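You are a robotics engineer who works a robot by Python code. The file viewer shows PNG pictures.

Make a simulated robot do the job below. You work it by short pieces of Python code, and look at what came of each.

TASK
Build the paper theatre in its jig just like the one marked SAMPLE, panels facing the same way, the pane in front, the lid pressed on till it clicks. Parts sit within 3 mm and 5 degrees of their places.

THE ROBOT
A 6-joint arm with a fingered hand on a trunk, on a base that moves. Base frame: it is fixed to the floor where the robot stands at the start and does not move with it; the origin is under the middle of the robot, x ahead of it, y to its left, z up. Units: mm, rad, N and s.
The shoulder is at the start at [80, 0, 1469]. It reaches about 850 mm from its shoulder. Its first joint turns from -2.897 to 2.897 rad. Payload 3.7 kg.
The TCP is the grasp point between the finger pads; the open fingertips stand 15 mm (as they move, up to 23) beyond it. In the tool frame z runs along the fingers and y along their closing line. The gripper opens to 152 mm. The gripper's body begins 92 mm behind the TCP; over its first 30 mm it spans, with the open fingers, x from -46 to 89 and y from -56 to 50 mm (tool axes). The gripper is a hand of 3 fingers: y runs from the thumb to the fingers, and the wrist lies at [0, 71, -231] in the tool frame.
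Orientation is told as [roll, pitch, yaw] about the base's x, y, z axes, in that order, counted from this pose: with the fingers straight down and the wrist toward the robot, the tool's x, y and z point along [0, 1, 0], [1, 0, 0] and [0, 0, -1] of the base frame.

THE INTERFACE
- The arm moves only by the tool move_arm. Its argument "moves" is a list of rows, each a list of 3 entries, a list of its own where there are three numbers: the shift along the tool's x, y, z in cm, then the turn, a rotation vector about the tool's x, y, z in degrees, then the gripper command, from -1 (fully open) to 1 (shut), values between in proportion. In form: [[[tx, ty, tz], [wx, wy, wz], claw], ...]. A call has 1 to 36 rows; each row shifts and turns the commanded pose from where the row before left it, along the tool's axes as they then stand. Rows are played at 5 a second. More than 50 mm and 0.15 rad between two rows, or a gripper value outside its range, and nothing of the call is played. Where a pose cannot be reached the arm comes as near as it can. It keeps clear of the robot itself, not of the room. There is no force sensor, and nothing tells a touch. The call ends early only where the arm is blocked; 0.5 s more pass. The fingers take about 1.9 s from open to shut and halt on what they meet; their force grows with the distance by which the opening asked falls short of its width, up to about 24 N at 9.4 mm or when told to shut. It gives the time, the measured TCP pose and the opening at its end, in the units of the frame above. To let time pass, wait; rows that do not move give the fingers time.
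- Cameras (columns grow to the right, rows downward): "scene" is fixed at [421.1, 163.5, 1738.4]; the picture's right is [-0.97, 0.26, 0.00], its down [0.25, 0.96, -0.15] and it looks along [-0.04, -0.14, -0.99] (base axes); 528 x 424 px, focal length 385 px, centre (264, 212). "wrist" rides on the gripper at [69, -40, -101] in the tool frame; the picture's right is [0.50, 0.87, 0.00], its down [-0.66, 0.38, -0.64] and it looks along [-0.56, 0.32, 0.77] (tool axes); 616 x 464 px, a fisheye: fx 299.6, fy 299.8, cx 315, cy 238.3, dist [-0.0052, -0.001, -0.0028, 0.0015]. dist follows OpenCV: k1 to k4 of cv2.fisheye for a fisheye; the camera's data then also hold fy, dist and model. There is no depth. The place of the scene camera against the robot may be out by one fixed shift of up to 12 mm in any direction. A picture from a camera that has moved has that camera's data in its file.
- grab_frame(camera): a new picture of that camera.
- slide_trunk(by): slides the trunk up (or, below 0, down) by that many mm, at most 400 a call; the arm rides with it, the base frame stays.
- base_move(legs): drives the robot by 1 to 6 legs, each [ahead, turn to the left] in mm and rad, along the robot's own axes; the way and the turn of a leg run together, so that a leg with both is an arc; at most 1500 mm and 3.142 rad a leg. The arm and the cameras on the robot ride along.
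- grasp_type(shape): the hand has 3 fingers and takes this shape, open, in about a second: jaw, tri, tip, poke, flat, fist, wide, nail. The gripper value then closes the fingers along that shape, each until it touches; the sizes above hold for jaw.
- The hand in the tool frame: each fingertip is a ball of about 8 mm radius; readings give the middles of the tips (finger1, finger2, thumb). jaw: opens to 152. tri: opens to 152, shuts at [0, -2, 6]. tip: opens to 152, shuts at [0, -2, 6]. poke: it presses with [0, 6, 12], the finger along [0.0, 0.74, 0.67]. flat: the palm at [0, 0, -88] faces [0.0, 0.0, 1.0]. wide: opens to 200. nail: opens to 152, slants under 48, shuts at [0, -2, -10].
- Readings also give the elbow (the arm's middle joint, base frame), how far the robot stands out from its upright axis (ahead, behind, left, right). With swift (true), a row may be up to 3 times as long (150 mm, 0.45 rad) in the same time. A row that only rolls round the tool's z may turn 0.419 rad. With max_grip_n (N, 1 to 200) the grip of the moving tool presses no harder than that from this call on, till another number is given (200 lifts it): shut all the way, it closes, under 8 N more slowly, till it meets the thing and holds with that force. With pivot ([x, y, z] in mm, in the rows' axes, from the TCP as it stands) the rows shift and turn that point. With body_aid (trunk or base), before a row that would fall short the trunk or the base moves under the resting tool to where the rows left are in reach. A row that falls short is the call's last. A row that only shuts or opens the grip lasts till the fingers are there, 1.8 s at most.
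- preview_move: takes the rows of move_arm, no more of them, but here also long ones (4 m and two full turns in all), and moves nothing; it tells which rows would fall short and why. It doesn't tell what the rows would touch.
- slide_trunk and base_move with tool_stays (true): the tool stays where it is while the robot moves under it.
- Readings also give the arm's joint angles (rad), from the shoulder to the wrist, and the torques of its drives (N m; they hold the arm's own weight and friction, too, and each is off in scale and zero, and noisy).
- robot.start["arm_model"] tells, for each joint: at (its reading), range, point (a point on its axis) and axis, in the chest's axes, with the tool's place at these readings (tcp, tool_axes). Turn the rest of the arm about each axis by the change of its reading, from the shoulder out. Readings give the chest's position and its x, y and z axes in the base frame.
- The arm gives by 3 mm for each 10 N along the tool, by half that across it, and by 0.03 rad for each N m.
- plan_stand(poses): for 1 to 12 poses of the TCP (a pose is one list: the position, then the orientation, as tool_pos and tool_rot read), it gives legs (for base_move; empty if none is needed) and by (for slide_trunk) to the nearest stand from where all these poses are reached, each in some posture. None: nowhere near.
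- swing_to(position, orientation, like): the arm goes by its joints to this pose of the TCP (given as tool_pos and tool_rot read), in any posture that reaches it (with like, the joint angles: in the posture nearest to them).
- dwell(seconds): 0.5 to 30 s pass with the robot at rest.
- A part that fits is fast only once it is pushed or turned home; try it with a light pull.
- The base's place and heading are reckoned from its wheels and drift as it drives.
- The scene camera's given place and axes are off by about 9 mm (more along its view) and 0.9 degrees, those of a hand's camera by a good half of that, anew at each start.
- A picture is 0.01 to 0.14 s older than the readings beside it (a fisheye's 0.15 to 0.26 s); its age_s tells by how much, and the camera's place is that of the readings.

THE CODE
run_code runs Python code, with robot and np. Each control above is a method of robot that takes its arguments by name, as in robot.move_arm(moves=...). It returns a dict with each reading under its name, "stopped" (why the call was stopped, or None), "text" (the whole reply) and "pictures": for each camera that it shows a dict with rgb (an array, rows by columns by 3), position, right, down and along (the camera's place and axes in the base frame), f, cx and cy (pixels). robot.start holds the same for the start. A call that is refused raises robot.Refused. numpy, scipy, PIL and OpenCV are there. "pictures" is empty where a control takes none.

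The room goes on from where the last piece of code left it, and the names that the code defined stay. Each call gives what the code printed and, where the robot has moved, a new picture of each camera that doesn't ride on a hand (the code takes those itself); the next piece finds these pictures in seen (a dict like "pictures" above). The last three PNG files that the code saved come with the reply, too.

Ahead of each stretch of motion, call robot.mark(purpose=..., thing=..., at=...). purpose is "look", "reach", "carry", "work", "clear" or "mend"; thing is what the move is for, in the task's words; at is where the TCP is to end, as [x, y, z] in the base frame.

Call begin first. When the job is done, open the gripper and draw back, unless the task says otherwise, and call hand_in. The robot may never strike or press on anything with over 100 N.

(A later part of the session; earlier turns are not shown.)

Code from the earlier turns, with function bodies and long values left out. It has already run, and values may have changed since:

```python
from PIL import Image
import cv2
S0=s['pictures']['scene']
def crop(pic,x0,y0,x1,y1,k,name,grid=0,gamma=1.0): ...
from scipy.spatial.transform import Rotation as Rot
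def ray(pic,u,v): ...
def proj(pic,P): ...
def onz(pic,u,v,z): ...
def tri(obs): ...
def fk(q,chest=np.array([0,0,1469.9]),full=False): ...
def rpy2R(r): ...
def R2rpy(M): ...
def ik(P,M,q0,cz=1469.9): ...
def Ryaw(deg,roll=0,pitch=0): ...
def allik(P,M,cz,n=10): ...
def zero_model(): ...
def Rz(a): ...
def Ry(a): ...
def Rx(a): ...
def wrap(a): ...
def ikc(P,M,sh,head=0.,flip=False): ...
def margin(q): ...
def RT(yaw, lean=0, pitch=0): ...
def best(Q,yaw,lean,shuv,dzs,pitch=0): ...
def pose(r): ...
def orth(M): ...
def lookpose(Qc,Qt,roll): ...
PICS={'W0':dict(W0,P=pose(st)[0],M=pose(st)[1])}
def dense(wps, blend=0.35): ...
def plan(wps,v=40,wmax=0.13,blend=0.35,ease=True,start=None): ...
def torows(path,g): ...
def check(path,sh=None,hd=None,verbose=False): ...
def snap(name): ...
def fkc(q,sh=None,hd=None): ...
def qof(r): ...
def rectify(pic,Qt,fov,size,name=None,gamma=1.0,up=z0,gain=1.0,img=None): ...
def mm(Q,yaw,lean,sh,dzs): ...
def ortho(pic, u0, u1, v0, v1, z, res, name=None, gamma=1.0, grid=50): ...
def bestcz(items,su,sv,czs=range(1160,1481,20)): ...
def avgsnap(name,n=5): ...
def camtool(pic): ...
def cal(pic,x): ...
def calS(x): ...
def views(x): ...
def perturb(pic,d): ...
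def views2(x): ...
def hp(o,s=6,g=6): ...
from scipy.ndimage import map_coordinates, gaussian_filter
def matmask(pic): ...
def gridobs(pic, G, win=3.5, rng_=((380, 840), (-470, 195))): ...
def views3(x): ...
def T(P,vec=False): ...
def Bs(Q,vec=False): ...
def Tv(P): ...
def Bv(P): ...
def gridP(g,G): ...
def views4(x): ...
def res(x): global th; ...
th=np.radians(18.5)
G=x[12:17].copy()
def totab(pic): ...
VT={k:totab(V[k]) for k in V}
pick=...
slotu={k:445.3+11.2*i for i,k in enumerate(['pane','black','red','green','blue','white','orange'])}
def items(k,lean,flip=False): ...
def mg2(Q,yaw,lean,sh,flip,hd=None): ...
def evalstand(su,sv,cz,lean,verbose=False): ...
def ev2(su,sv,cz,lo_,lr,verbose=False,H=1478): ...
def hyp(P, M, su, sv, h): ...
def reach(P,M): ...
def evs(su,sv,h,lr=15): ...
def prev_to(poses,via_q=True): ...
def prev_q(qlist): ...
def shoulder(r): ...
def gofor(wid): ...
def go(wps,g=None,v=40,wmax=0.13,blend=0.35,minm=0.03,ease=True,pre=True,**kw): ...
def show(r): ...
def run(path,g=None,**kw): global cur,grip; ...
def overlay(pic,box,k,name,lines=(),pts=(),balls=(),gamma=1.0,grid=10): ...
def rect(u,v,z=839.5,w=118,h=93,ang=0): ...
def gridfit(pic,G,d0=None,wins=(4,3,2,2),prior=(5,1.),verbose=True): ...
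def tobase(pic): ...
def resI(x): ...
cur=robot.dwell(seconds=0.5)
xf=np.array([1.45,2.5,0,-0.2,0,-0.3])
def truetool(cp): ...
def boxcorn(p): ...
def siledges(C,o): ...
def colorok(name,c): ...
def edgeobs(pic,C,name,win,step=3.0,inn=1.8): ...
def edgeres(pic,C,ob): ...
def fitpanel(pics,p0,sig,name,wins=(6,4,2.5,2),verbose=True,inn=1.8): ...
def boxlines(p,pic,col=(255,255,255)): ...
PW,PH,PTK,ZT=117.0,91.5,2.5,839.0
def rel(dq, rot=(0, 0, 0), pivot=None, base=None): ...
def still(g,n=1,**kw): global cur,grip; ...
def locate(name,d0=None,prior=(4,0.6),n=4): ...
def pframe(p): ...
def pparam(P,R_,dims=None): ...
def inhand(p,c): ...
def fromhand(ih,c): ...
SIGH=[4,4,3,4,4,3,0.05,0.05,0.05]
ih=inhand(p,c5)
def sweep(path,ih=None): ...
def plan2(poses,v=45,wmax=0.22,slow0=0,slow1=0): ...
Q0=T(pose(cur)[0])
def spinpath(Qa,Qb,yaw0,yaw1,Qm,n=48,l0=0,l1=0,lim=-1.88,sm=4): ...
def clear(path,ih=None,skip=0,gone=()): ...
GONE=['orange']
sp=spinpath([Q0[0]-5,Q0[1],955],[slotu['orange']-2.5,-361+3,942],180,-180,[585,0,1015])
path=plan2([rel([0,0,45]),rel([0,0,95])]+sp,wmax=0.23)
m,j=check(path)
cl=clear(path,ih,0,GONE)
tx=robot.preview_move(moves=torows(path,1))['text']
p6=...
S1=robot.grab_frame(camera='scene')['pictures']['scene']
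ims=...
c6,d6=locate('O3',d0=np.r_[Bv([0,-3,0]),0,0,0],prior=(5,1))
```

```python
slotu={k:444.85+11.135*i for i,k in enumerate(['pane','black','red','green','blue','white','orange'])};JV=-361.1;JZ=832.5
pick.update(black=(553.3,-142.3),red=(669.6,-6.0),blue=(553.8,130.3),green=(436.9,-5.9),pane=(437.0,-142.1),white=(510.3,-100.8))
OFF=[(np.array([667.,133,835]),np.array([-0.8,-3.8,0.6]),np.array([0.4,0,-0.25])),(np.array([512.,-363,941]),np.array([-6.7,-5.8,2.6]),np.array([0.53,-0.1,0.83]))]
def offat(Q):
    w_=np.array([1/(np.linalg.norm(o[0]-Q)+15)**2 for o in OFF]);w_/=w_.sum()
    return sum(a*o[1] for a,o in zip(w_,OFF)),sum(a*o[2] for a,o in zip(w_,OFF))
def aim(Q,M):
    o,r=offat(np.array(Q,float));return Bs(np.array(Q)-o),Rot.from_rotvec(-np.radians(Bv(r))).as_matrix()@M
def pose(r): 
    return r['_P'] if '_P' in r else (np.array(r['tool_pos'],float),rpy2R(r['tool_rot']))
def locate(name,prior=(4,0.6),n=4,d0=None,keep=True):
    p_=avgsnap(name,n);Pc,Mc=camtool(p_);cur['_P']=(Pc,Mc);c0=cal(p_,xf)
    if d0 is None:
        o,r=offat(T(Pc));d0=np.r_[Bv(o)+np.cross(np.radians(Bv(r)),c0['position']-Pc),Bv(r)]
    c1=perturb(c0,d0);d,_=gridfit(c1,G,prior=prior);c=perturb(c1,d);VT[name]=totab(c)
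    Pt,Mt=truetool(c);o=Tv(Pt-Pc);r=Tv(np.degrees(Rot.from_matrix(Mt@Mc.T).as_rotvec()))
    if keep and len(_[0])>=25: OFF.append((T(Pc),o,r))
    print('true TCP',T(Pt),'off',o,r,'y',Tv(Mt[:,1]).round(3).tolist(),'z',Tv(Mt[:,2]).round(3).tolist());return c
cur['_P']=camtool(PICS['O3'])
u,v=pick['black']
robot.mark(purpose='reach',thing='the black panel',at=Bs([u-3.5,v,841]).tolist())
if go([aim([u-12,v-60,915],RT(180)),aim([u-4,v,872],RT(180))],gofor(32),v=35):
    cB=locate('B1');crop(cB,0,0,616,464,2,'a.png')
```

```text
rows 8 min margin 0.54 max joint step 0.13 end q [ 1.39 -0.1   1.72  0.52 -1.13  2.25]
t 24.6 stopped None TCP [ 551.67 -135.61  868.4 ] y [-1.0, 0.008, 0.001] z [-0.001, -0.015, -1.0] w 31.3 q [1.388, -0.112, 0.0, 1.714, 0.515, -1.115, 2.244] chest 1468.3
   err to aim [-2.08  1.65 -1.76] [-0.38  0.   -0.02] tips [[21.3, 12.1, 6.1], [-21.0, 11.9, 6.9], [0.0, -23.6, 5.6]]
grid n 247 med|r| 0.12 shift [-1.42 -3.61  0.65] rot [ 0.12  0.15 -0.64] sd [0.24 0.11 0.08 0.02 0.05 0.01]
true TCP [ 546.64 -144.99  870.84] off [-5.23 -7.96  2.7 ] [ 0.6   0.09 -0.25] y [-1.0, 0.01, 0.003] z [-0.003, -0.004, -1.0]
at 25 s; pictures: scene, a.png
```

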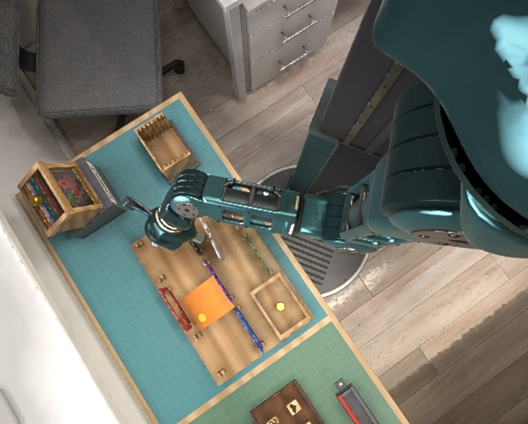

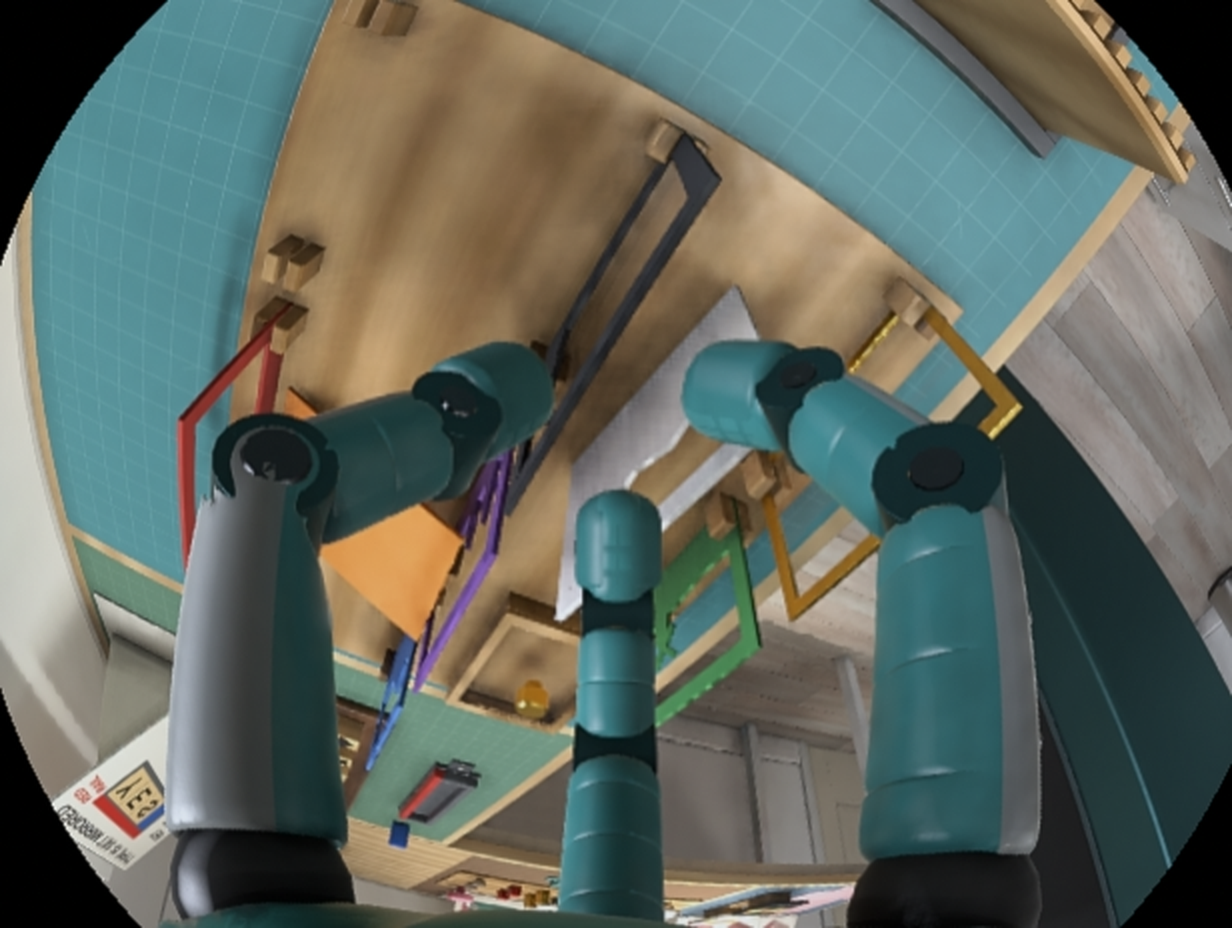

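```python
pb,obs=fitpanel([cB,tobase(VT['L2']),tobase(VT['L1'])],[*pick['black'],ZT,0,0,0,PW,PH,PTK],[3,3,2,2,2,0.3,0.3,0.5,0.3],'black',wins=(4,3,2))
pw,obs=fitpanel([cB,tobase(VT['L2']),tobase(VT['L1'])],[*pick['white'],ZT,-7.2,0,0,PW,PH,PTK],[3,3,2,2,2,0.3,0.3,0.5,0.3],'white',wins=(4,3,2))
def face(pic,p,res=0.2,side=-1,m=8):
    P,R_=pframe(p);Y,Z=np.meshgrid(np.arange(PW/2+m,-PW/2-m,-res),np.arange(m,-PH-m,-res))
    X=np.stack([np.full_like(Y,side*PTK/2),Y,Z],-1).reshape(-1,3)@R_.T+P
    uv=proj(pic,X).reshape(*Y.shape,2).astype(np.float32);o=cv2.remap(pic['rgb'],uv[...,0],uv[...,1],cv2.INTER_CUBIC)
    for z in range(0,95,5): cv2.line(o,(0,int((m+z)/res)),(14 if z%10 else 30,int((m+z)/res)),(255,255,0),1)
    return o
L2b=tobase(VT['L2'])
ims=[face(L2b,pb),face(L2b,np.array([*pick['green'],ZT,0,0,0])),face(L2b,np.array([*pick['pane'],ZT,0,0,0])),face(L2b,pw)]
Image.fromarray(np.vstack([np.hstack(ims[:2]),np.hstack(ims[2:])])).save('a.png')
crop(cB,130,180,270,350,8,'b.png',10,0.8)
# thumb geometry: pins on the side face x=+10
pp=cal(PICS['B1'],xf);Pq,Mq=camtool(PICS['B1'])
def onthumb(pp,uv,xx):
    Pq,Mq=truetool(pp);o,d=ray(pp,*uv);o=Mq.T@(o-Pq);d=Mq.T@d;return o+d*(xx-o[0])/d[0]
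for uv in [(229,200),(135,228),(130,440),(84,400),(170,400),(107,228),(167,228)]: print(uv,onthumb(pp,uv,11))
pp=cal(PICS['O2'],xf)
for uv in [(267,215),(180,242),(135,440),(152,240),(95,400),(180,400)]: print('closed',uv,onthumb(pp,uv,11))
```

```text
black fit [ 553.8  -142.48  838.18   -0.08   -0.18   -0.01  116.95   91.08    2.27] sd [0.08 0.19 0.19 0.09 0.11 0.19 0.24 0.38 0.18]
   {(0, 1): (10, 0.22), (6, 7): (9, -0.5), (0, 2): (65, 0.0), (5, 7): (43, 0.03)} med 0.10
   {(0, 1): (15, -0.12), (6, 7): (7, 0.1), (4, 6): (33, -0.13), (1, 3): (10, 0.3)} med 0.19
   {(2, 3): (13, 0.02), (4, 5): (8, -0.2), (4, 6): (18, 0.29), (1, 3): (20, -0.04)} med 0.15
white fit [ 509.75 -100.75  839.15   -6.99   -0.19    0.09  117.25   91.03    2.17] sd [0.1  0.2  0.16 0.11 0.11 0.16 0.22 0.34 0.2 ]
   {(0, 1): (11, 0.16), (6, 7): (25, 0.32), (0, 2): (26, 0.06), (5, 7): (40, -0.05)} med 0.15
   {(0, 1): (19, -0.27), (2, 3): (19, -0.38), (1, 3): (29, 0.4), (4, 6): (38, -0.01)} med 0.27
   {(4, 5): (17, -0.25), (1, 3): (10, -0.18)} med 0.29
(229, 200) [ 11.   -35.99 -19.91]
(135, 228) [ 11.   -56.81 -47.81]
(130, 440) [ 11.   -40.01 -96.02]
(84, 400) [ 11.   -50.17 -92.19]
(170, 400) [ 11.   -34.49 -85.66]
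(107, 228) [ 11.   -63.4  -51.86]
(167, 228) [ 11.   -49.1  -43.03]
closed (267, 215) [ 11.   -22.03 -18.87]
closed (180, 242) [ 11.   -44.09 -45.83]
closed (135, 440) [ 11.   -39.14 -95.68]
closed (152, 240) [ 11.   -51.04 -49.15]
closed (95, 400) [ 11.   -48.17 -91.25]
closed (180, 400) [ 11.   -32.6  -85.01]
at 25 s; pictures: a.png, b.png
```

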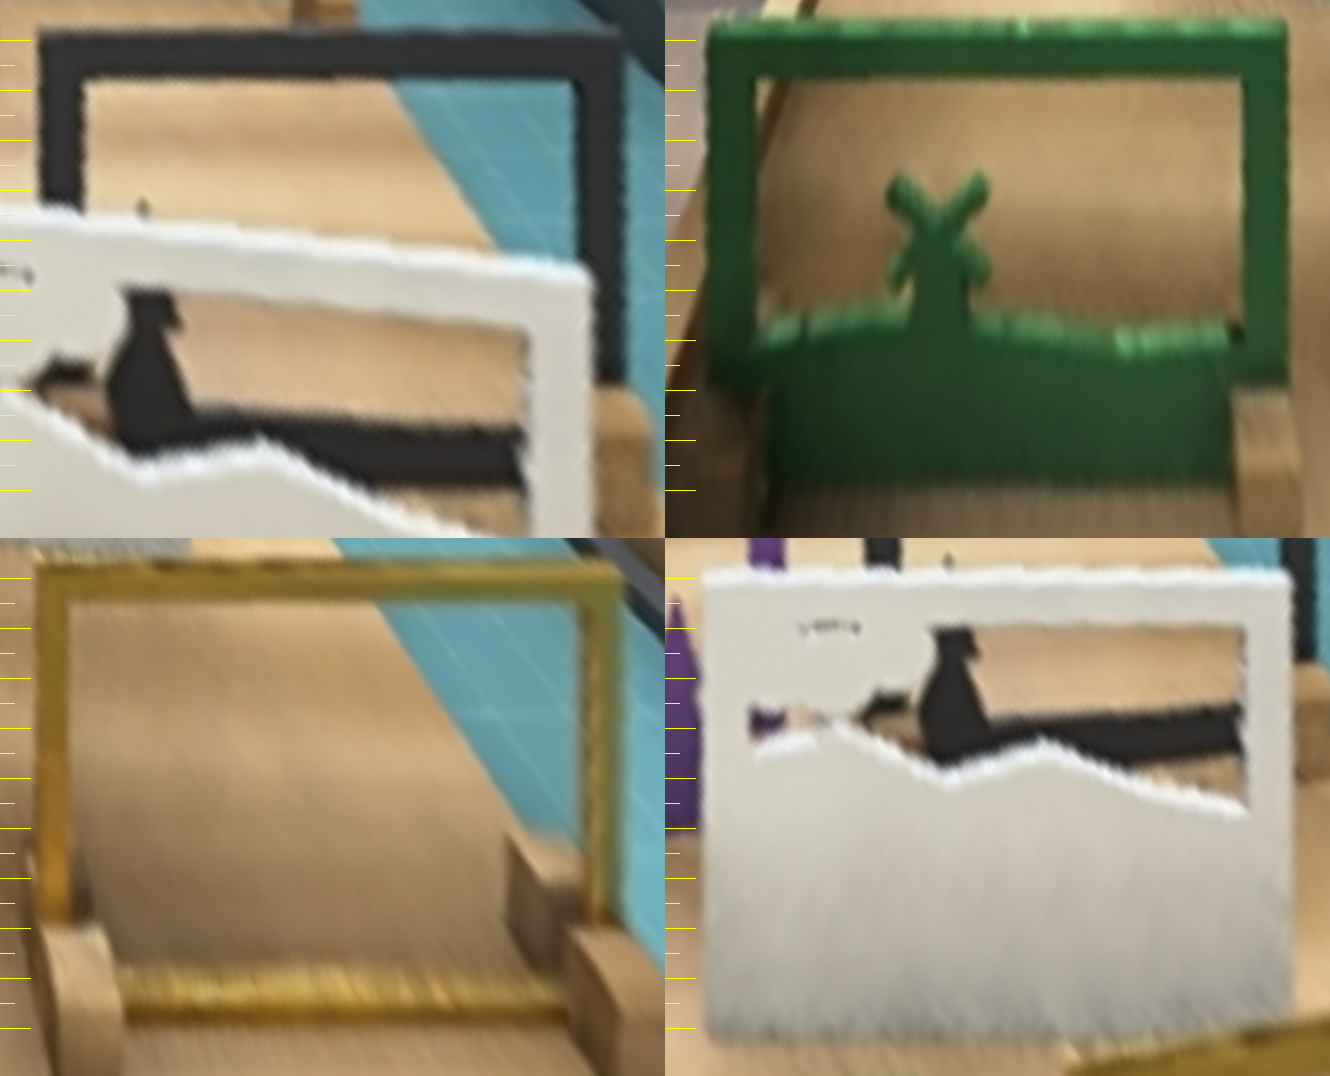

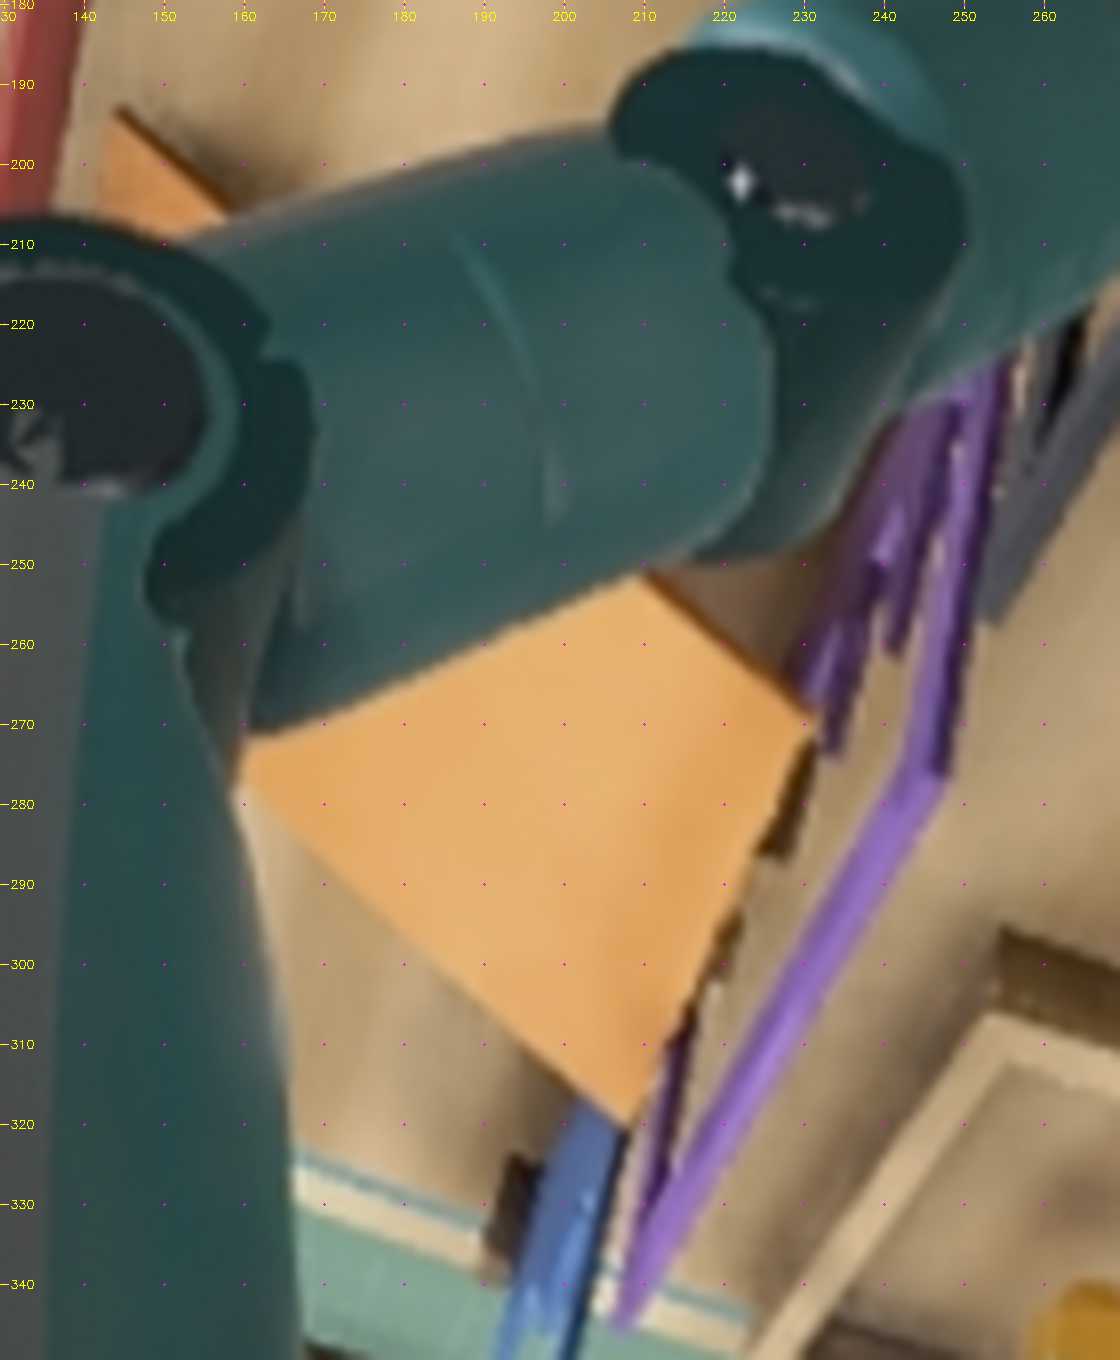

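```python
ZT=838.8;PH=91.2;PTK=2.3
def totrue(c,Q,M=None):
    # pose command that brings the true TCP (seen in view c, taken at the present pose) to table point Q and base-frame orientation M
    Pt,Mt=truetool(c);P,Mr=pose(cur)
    return P+(Bs(Q)-Pt),(Mr if M is None else M@Mt.T@Mr)
go([totrue(cB,[553.8-3.2,-142.5,ZT+2.0],RT(180))],v=14)
still(1.0,1,max_grip_n=12)
for i in range(3):
    cur=robot.dwell(seconds=0.7);print(cur['time_s'],cur['width'],cur['fingertips'])
c=locate('B2')
p,obs=fitpanel([c],np.r_[pb[:6],PW,PH,PTK],SIGH,'black');ih=inhand(p,c);print(ih[0],ih[1].round(3).tolist())
overlay(c,(230,50,420,320),5,'a.png',lines=boxlines(p,c),balls=[(truetool(c)[0]+truetool(c)[1]@t,8,(255,255,0)) for t in np.array(cur['fingertips'])],gamma=0.7)
```

```text
rows 4 min margin 0.76 max joint step 0.05 end q [ 1.38 -0.09  1.58  0.55 -1.02  2.17]
t 25.9 stopped None TCP [ 556.99 -132.65  838.5 ] y [-1.0, -0.003, 0.005] z [-0.005, -0.013, -1.0] w 31.3 q [1.367, -0.091, 0.0, 1.58, 0.541, -1.012, 2.19] chest 1468.3
   err to aim [1.16 1.88 0.4 ] [-0.14  0.38 -0.05] tips [[20.8, 11.8, 7.3], [-21.0, 11.9, 6.9], [0.0, -23.6, 5.6]]
t 27.4 stopped None TCP [ 556.83 -132.81  838.6 ] y [-1.0, -0.004, 0.003] z [-0.003, -0.012, -1.0] w 3.5 q [1.368, -0.093, 0.0, 1.581, 0.541, -1.014, 2.19] chest 1468.3
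   tips [[6.4, 4.3, 5.2], [-6.0, 4.1, 5.7], [-0.3, -10.3, 6.9]]
28.1 2.3 [[6.4, 4.2, 4.2], [-6.0, 4.1, 5.7], [-0.3, -10.0, 5.6]]
28.8 2.3 [[6.4, 4.2, 4.2], [-6.0, 4.1, 5.7], [-0.3, -10.0, 5.6]]
29.5 2.3 [[6.4, 4.2, 4.2], [-6.0, 4.1, 5.7], [-0.3, -10.0, 5.6]]
grid n 221 med|r| 0.11 shift [-0.28  0.77 -3.34] rot [ 0.04 -0.12 -0.04] sd [0.2  0.1  0.06 0.02 0.05 0.01]
true TCP [ 552.03 -139.75  839.03] off [-5.2  -6.96 -0.7 ] [ 0.64 -0.04 -0.26] y [-1.0, 0.001, 0.002] z [-0.002, -0.002, -1.0]
black fit [ 555.61 -143.01  838.57   -0.16    1.24   -0.38  117.     91.2     2.3 ] sd [0.28 0.23 0.84 0.14 0.11 0.39 0.05 0.05 0.05]
   {(0, 1): (15, 0.02), (6, 7): (9, -0.07), (0, 2): (53, -0.01), (5, 7): (38, -0.01)} med 0.07
[ 3.25 -3.58  0.46] [[0.001, -1.0, -0.005], [-1.0, -0.001, -0.019], [0.019, 0.005, -1.0]]
at 29 s; pictures: scene, a.png
```

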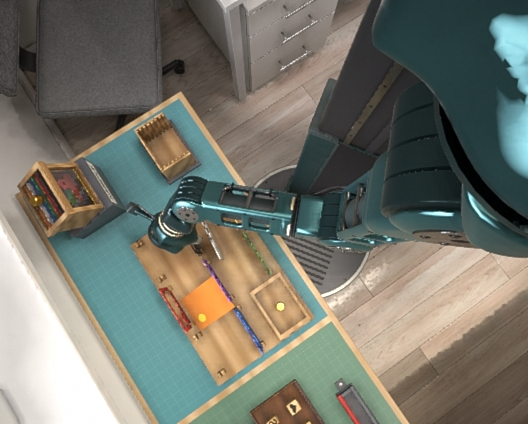

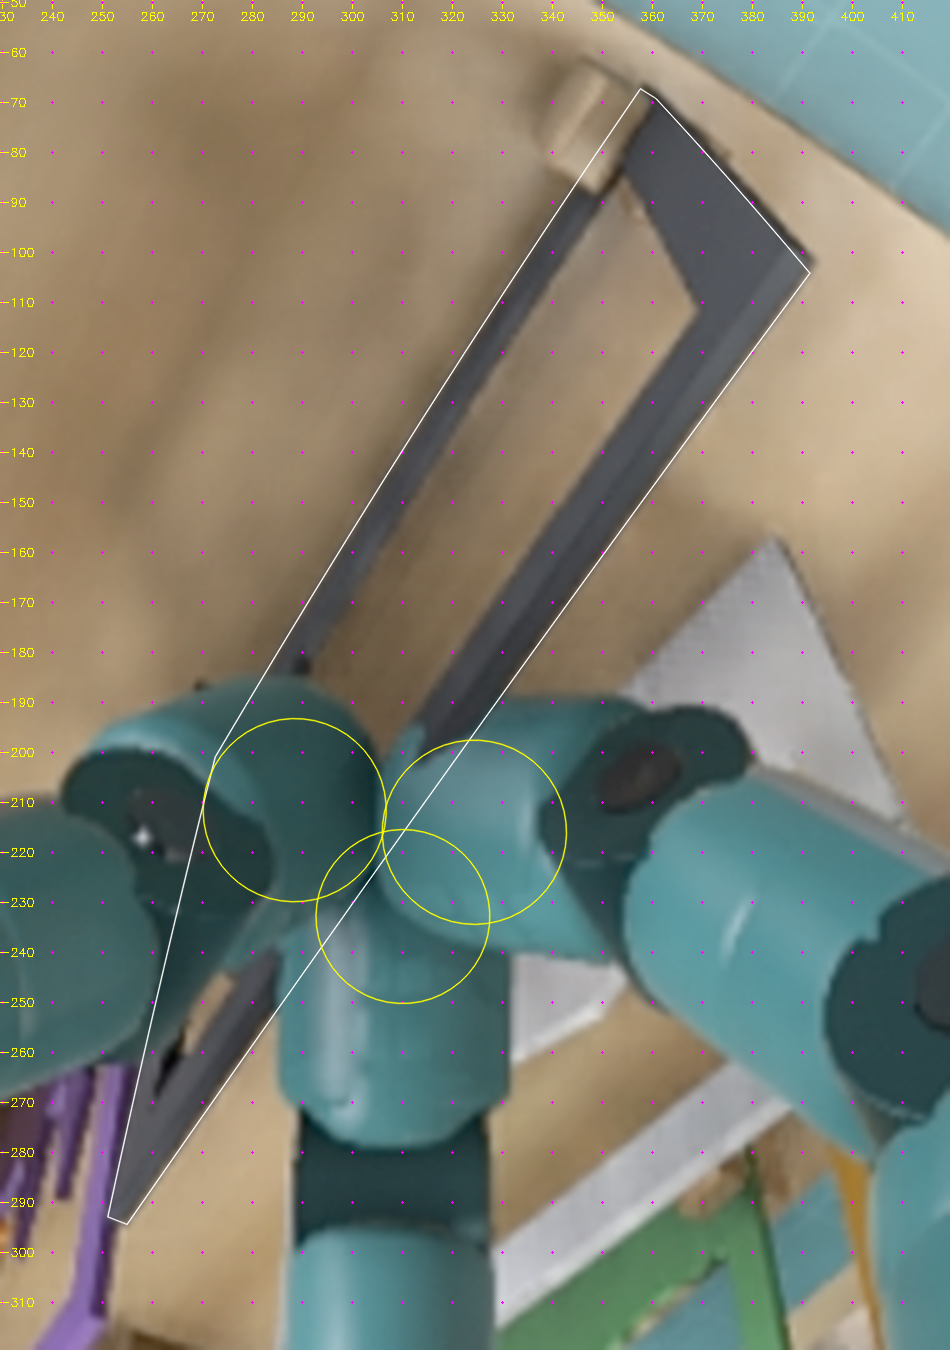

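```python
def held(name,col,ih,save=None,n=4,sig=None,inn=1.8):
    c=locate(name,n=n);p,obs=fitpanel([c],fromhand(ih,c),sig or SIGH,col,inn=inn);ih2=inhand(p,c)
    print('in hand',ih2[0],'tilt(deg about tool x,y,z)',np.degrees(Rot.from_matrix(ih2[1]@ih[1].T).as_rotvec()),'tips',cur['fingertips'],cur['width'])
    if save: overlay(c,(230,40,430,320),5,save,lines=boxlines(p,c),gamma=0.75)
    return c,p,ih2
robot.mark(purpose='work',thing='the black panel (light test lift in its holder)',at=rel([0,0,12])[0].tolist())
go([rel([-1,0,12])],v=7)
c,p,ih1=held('B3','black',ih)
cur=robot.dwell(seconds=2.0)
c,p,ih2=held('B4','black',ih1,'a.png')
```

```text
rows 3 min margin 0.78 max joint step 0.03 end q [ 1.37 -0.1   1.64  0.53 -1.06  2.22]
t 30.6 stopped None TCP [ 555.59 -133.66  849.1 ] y [-1.0, -0.002, 0.003] z [-0.003, -0.013, -1.0] w 2.3 q [1.368, -0.101, 0.0, 1.634, 0.529, -1.051, 2.215] chest 1468.3
   err to aim [-0.64 -0.86 -2.63] [-0.01  0.01 -0.04] tips [[6.4, 4.2, 4.2], [-6.0, 4.1, 5.7], [-0.3, -10.0, 5.6]]
grid n 227 med|r| 0.11 shift [ 0.51  1.71 -0.34] rot [-0.14 -0.06 -0.09] sd [0.22 0.1  0.07 0.02 0.05 0.01]
true TCP [ 551.39 -139.45  850.52] off [-4.47 -5.79  0.04] [ 0.49 -0.05 -0.34] y [-1.0, 0.001, 0.002] z [-0.002, -0.002, -1.0]
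black fit [ 555.3  -142.95  851.15    0.14    0.99   -0.31  117.     91.2     2.3 ] sd [0.26 0.26 0.8  0.12 0.1  0.34 0.05 0.05 0.05]
   {(0, 1): (13, -0.09), (6, 7): (10, -0.02), (0, 2): (54, -0.01), (5, 7): (46, -0.0)} med 0.09
in hand [ 3.5  -3.92 -0.63] tilt(deg about tool x,y,z) [ 0.22 -0.1  -0.3 ] tips [[6.4, 4.2, 4.2], [-6.0, 4.1, 5.7], [-0.3, -10.0, 5.6]] 2.3
grid n 226 med|r| 0.11 shift [-0.02  0.7  -0.07] rot [-0.02  0.01 -0.05] sd [0.22 0.11 0.07 0.02 0.05 0.01]
true TCP [ 551.39 -139.5   850.63] off [-4.71 -5.65  0.14] [ 0.52 -0.02 -0.35] y [-1.0, 0.002, 0.002] z [-0.002, -0.002, -1.0]
black fit [ 555.47 -143.07  851.8     0.19    1.04   -0.95  117.     91.2     2.3 ] sd [0.26 0.28 0.79 0.13 0.1  0.35 0.05 0.05 0.05]
   {(0, 1): (16, -0.0), (6, 7): (10, 0.03), (0, 2): (55, 0.0), (5, 7): (46, -0.01)} med 0.08
in hand [ 3.56 -4.08 -1.17] tilt(deg about tool x,y,z) [-0.02  0.68 -0.07] tips [[6.4, 4.2, 4.2], [-6.0, 4.1, 5.7], [-0.3, -10.0, 5.6]] 2.9
at 33 s; pictures: scene, a.png
```

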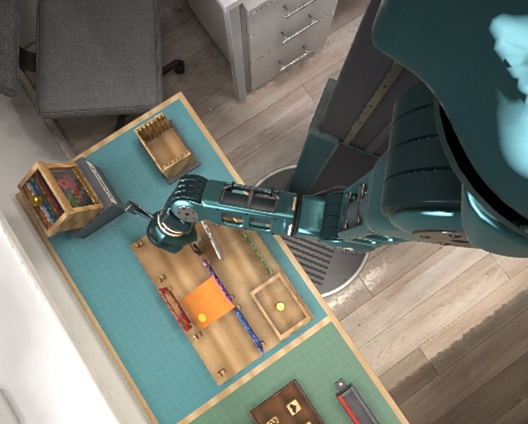

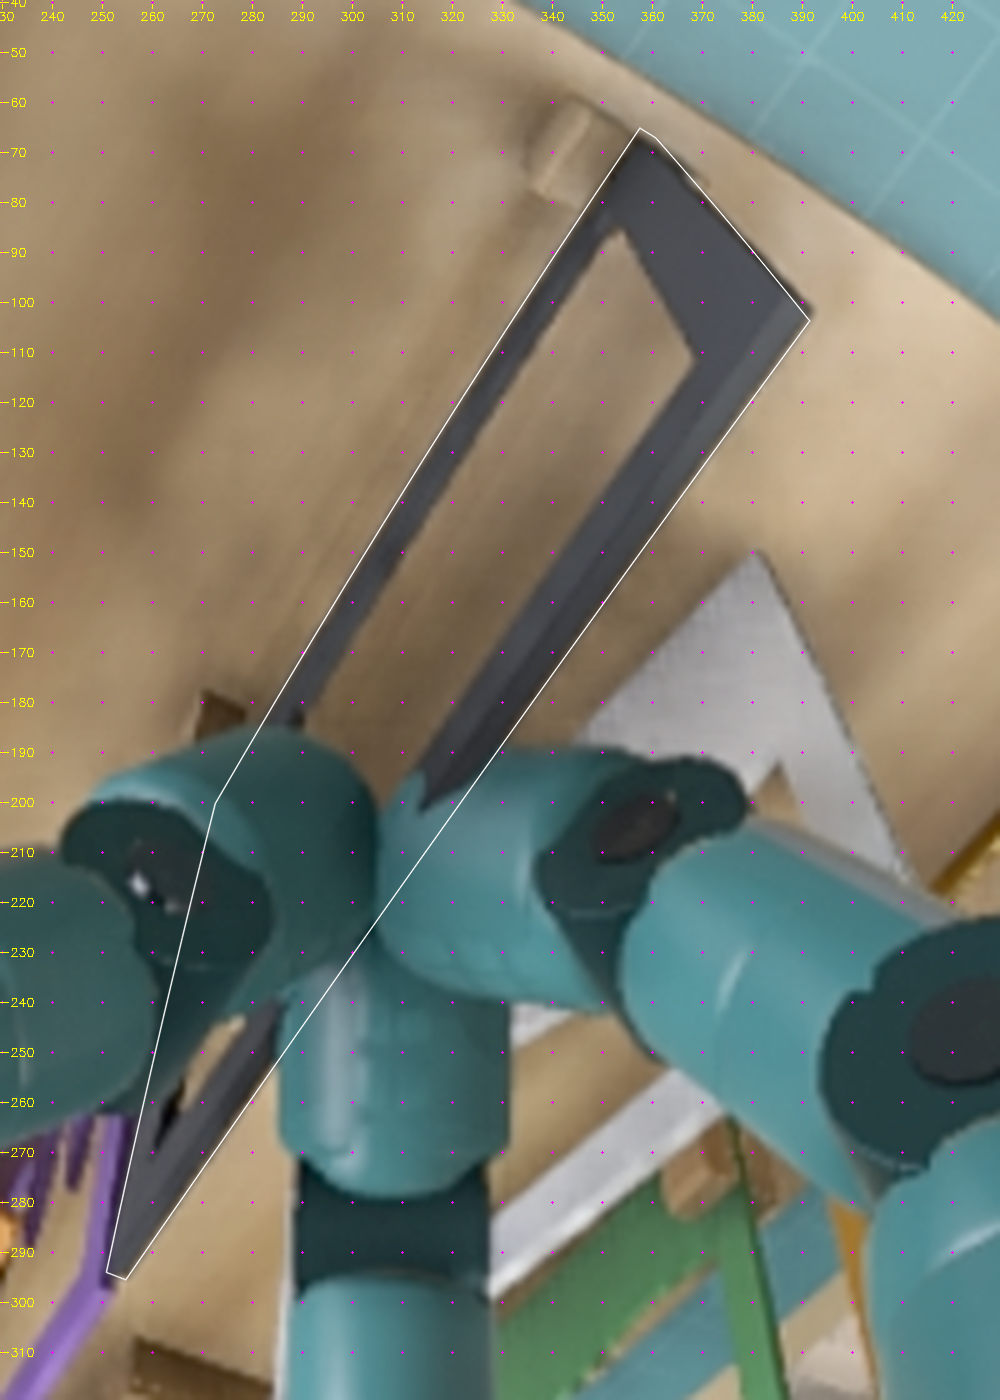

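```python
robot.mark(purpose='carry',thing='the black panel to the second slot of the jig',at=aim([slotu['black']-3.5,JV,852],RT(180))[0].tolist())
go([rel([0,0,22])],v=11)
c,p,ih3=held('B5','black',ih2,'a.png')
a,b=PICS['B2']['rgb'].astype(int),PICS['B5']['rgb'].astype(int)
crop(np.dstack([a[...,0],b[...,0],b[...,0]]).astype(np.uint8),230,40,430,320,4,'b.png')
```

```text
rows 4 min margin 0.74 max joint step 0.03 end q [ 1.37 -0.11  1.73  0.51 -1.13  2.26]
t 33.9 stopped None TCP [ 555.75 -132.24  871.9 ] y [-1.0, -0.001, 0.004] z [-0.004, -0.011, -1.0] w 2.9 q [1.372, -0.112, 0.0, 1.728, 0.508, -1.126, 2.258] chest 1468.3
   err to aim [-0.35  1.61 -0.59] [-0.03  0.07 -0.18] tips [[6.4, 4.2, 4.2], [-6.0, 4.1, 5.7], [-0.3, -10.0, 5.6]]
grid n 249 med|r| 0.12 shift [-0.01  0.71 -0.11] rot [-0.01 -0.01 -0.05] sd [0.25 0.11 0.08 0.02 0.05 0.01]
true TCP [ 549.86 -139.39  872.8 ] off [-4.91 -6.3   1.28] [ 0.56  0.02 -0.33] y [-1.0, 0.002, 0.002] z [-0.002, -0.002, -1.0]
black fit [ 553.82 -142.68  873.37   -0.08    1.95   -0.77  117.     91.2     2.3 ] sd [0.28 0.25 0.84 0.11 0.1  0.29 0.05 0.05 0.05]
   {(0, 1): (15, -0.02), (6, 7): (9, 0.0), (0, 2): (54, 0.0), (5, 7): (45, -0.0)} med 0.10
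in hand [ 3.28 -3.96 -0.57] tilt(deg about tool x,y,z) [-0.94 -0.23  0.27] tips [[6.4, 4.2, 4.2], [-6.0, 4.1, 5.7], [-0.3, -10.0, 5.6]] 2.9
at 34 s; pictures: scene, a.png, b.png
```

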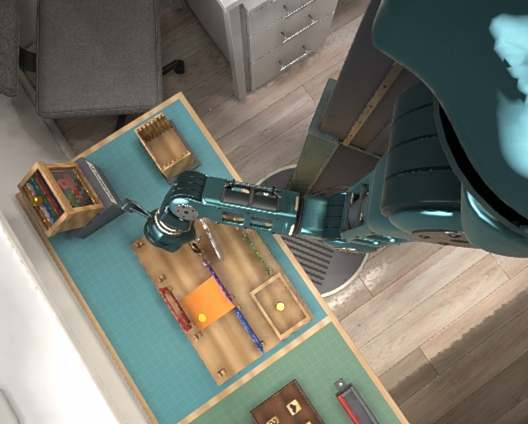

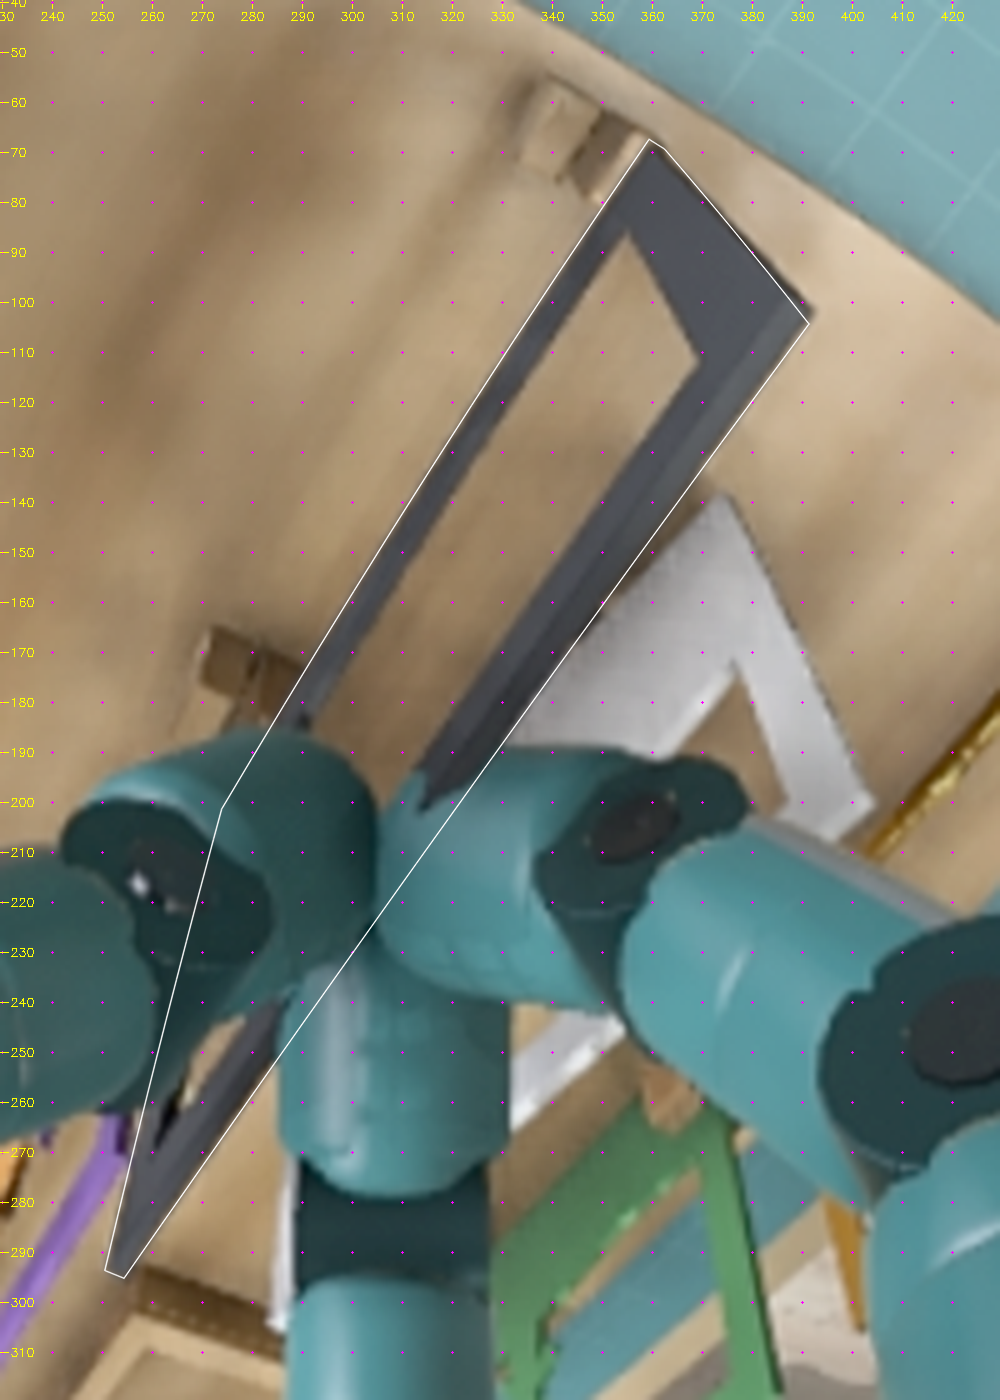

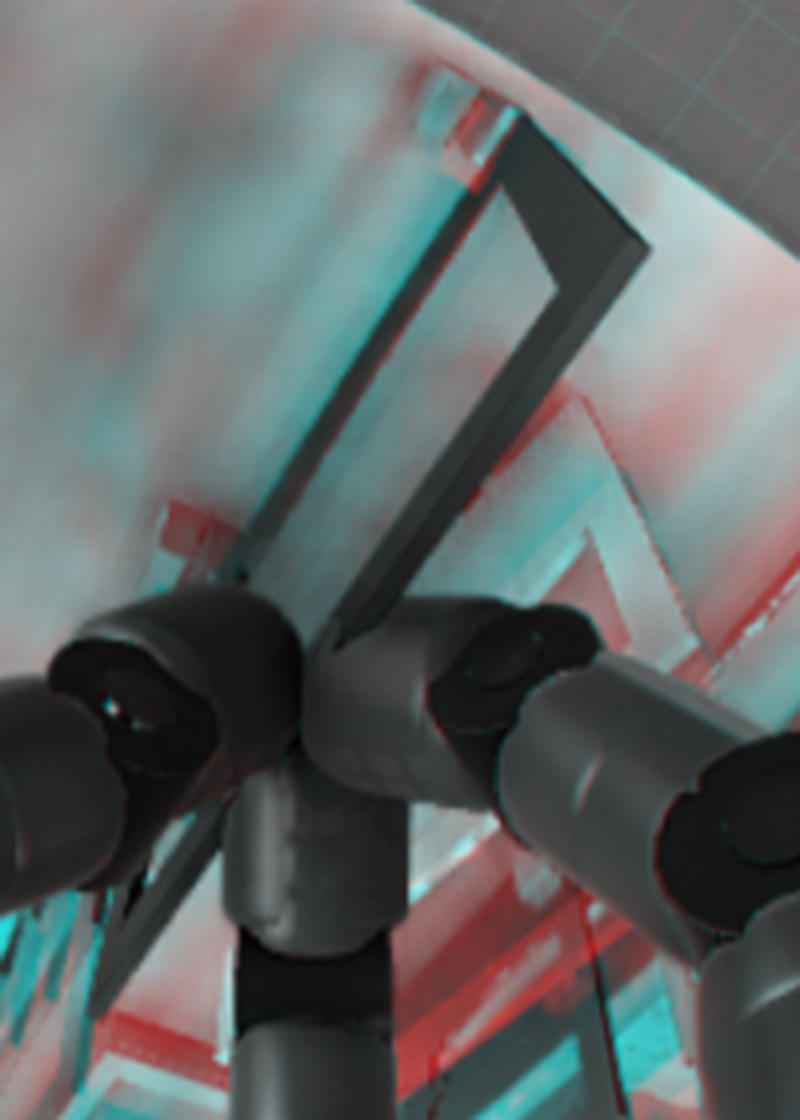

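```python
def edgeobs(pic,C,name,win,step=3.0,inn=1.8):
    im=gaussian_filter(pic['rgb'].astype(float),(0.4,0.4,0));ob=[]
    offs=np.arange(-win-4,win+4.01,0.25)
    for i,j in siledges(C,pic['position']):
        Lp=np.linalg.norm(np.diff(proj(pic,C[[i,j]]),axis=0))
        if Lp<8: continue
        for t in np.linspace(0,1,int(Lp/step)+2)[1:-1]:
            X=C[i]+(C[j]-C[i])*t;c=proj(pic,X)[0];d=proj(pic,X+(C[j]-C[i])*1e-3)[0]-c;d/=np.linalg.norm(d);n=np.array([-d[1],d[0]])
            if n@(c-proj(pic,X+(C.mean(0)-X)*0.01)[0])<0: n=-n
            S=c+n*offs[:,None]
            if S.min()<2 or S[:,0].max()>613 or S[:,1].max()>461: continue
            pr=np.mean([np.stack([map_coordinates(im[...,ch],[S[:,1]+a*d[1],S[:,0]+a*d[0]],order=1) for ch in range(3)],1) for a in(-1,0,1)],0)
            gr=np.linalg.norm(pr[6:]-pr[:-6],axis=1);o=offs[3:-3];cand=[];ki=int(inn*4)
            for k in range(12,len(o)-12):
                if gr[k]>=gr[k-1] and gr[k]>gr[k+1] and gr[k]>9:
                    ci,ci2,co=pr[k+3-ki],pr[k+3-ki-5],pr[k+3+8]
                    if (colorok(name,ci) or colorok(name,ci2)) and not colorok(name,co):
                        cand.append((o[k]+0.25*0.5*(gr[k-1]-gr[k+1])/(gr[k-1]-2*gr[k]+gr[k+1]),gr[k]))
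            if cand:
                b0=min(cand,key=lambda x:abs(x[0]))[0];best=max([x for x in cand if abs(x[0]-b0)<2.6],key=lambda x:x[1])[0]
                ob.append((i,j,t,*(c+n*best),*n))
    return np.array(ob).reshape(-1,7)
p,obs=fitpanel([c],p,SIGH,'black');ih3=inhand(p,c)
overlay(c,(330,50,410,130),12,'a.png',lines=boxlines(p,c),gamma=0.75)
def place(ih,Qtop,yaw=0):
    # true tool pose that puts the held panel upright with its top centre at Qtop
    M=Rz(th+np.radians(yaw))@ih[1].T;return T(Bs(Qtop)-M@ih[0]),M
Qh,Mh=place(ih3,[slotu['black'],JV,JZ+PH+10]);print(Qh)
Q0=T(pose(cur)[0])
wps=[rel([0,0,45]),aim([Qh[0]+55,Qh[1]+135,Qh[2]+20],Mh),aim([Qh[0]+3,Qh[1]+20,Qh[2]+12],Mh),aim(Qh,Mh)]
path=plan(wps,v=25);check(path);GONE=['orange','black'];clear(path,ih3,0,GONE)
```

```text
black fit [ 553.78 -143.6   873.25   -0.31    1.93    0.03  117.     91.2     2.3 ] sd [0.27 0.2  0.82 0.1  0.1  0.26 0.05 0.05 0.05]
   {(0, 1): (14, -0.0), (6, 7): (10, 0.01), (0, 2): (58, -0.01), (5, 7): (46, 0.01)} med 0.06
[ 452.06 -356.91  933.11]
rows 13 min margin 0.43 max joint step 0.11 end q [ 1.97  0.33  1.39  0.71 -1.53  1.81]
clearances {'jig': 0, 'white': 13, 'pane': 57, 'purple': 14}
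at 34 s; pictures: a.png
```

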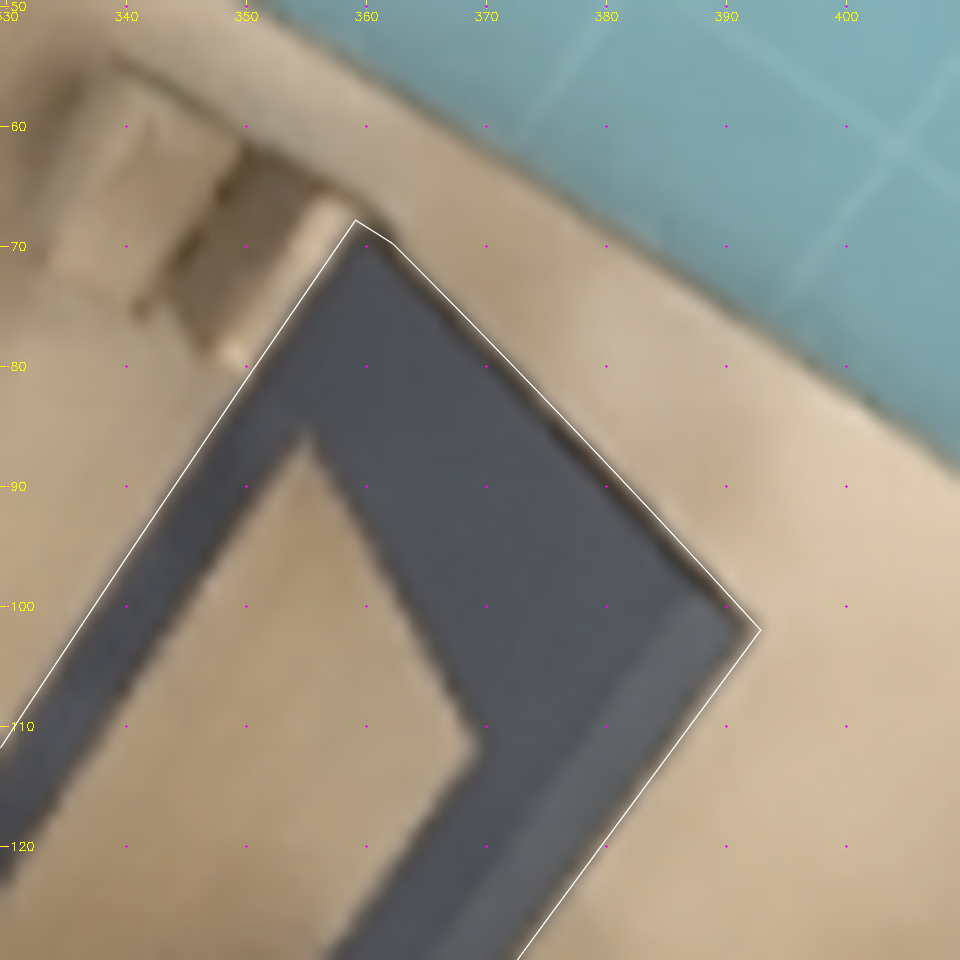

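```python
def truepath(path): return [(P+Bv(offat(T(P))[0]),M) for P,M in path]
wps=[rel([0,-8,70]),aim([Qh[0]+50,Qh[1]+120,Qh[2]+22],Mh),aim([Qh[0]+3,Qh[1]+15,Qh[2]+14],Mh),aim(Qh,Mh)]
path=plan(wps,v=25);check(path);clear(truepath(path),ih3,1,GONE)
go(wps,v=25)
def jigerr(p,k):
    C=T(boxcorn(p));bR=(C[1]+C[5])/2;bL=(C[3]+C[7])/2
    print('bottom corners rel slot: R',bR-[slotu[k],JV-PW/2,JZ],'L',bL-[slotu[k],JV+PW/2,JZ],'top',p[:3]-[slotu[k],JV,ZT],'ypr',p[3:6])
def jiglines():
    L=[]
    for i in range(7):
        u=439.3+11.135*i
        for s_ in(-1,1): L.append((Bs(np.array([[u-2.45,JV+s_*59.4,JZ],[u+2.45,JV+s_*59.4,JZ],[u+2.45,JV+s_*54.1,JZ],[u-2.45,JV+s_*54.1,JZ],[u-2.45,JV+s_*59.4,JZ]])),(0,255,0)))
    return L
c,p,ih4=held('B6','black',ih3);jigerr(p,'black')
overlay(c,(230,20,430,320),4,'a.png',lines=boxlines(p,c)+jiglines(),gamma=0.75)
overlay(c,(310,30,410,120),12,'b.png',lines=boxlines(p,c)+jiglines(),gamma=0.75)
```

```text
rows 14 min margin 0.43 max joint step 0.11 end q [ 1.97  0.33  1.39  0.71 -1.53  1.81]
clearances {'jig': 2, 'white': 19, 'pane': 58, 'purple': 22}
rows 14 min margin 0.43 max joint step 0.11 end q [ 1.97  0.33  1.39  0.71 -1.53  1.81]
t 37.2 stopped None TCP [ 457.85 -349.78  930.3 ] y [-0.999, 0.006, -0.032] z [0.032, -0.016, -0.999] w 2.6 q [1.97, 0.325, 0.0, 1.389, 0.709, -1.531, 1.813] chest 1468.3
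   err to aim [-0.35  1.15 -0.75] [-0.2  -0.08 -0.06] tips [[6.1, 2.3, 4.8], [-6.0, 4.1, 5.7], [-0.3, -10.0, 5.6]]
grid n 271 med|r| 0.11 shift [-1.39 -2.02 -0.1 ] rot [ 0.28  0.06 -0.7 ] sd [0.39 0.18 0.16 0.03 0.07 0.02]
true TCP [ 450.91 -358.63  934.22] off [-6.8  -7.08  2.37] [ 0.81 -0.01 -0.19] y [-0.999, 0.009, -0.031] z [0.031, 0.001, -1.0]
black fit [ 454.92 -362.86  935.22   -0.61    0.35   -0.68  117.     91.2     2.3 ] sd [0.23 0.2  0.77 0.1  0.1  0.27 0.05 0.05 0.05]
   {(0, 1): (14, 0.02), (6, 7): (10, -0.03), (0, 2): (57, -0.01), (5, 7): (46, -0.01)} med 0.07
in hand [ 4.19 -4.07 -0.89] tilt(deg about tool x,y,z) [-0.33  0.95 -0.16] tips [[6.1, 2.3, 4.8], [-6.0, 4.1, 5.7], [-0.3, -10.0, 5.6]] 2.6
bottom corners rel slot: R [-2.26 -2.83 12.23] L [-1.01 -2.85 10.83] top [-1.07 -1.76 96.42] ypr [-0.61  0.35 -0.68]
at 37 s; pictures: scene, a.png, b.png
```

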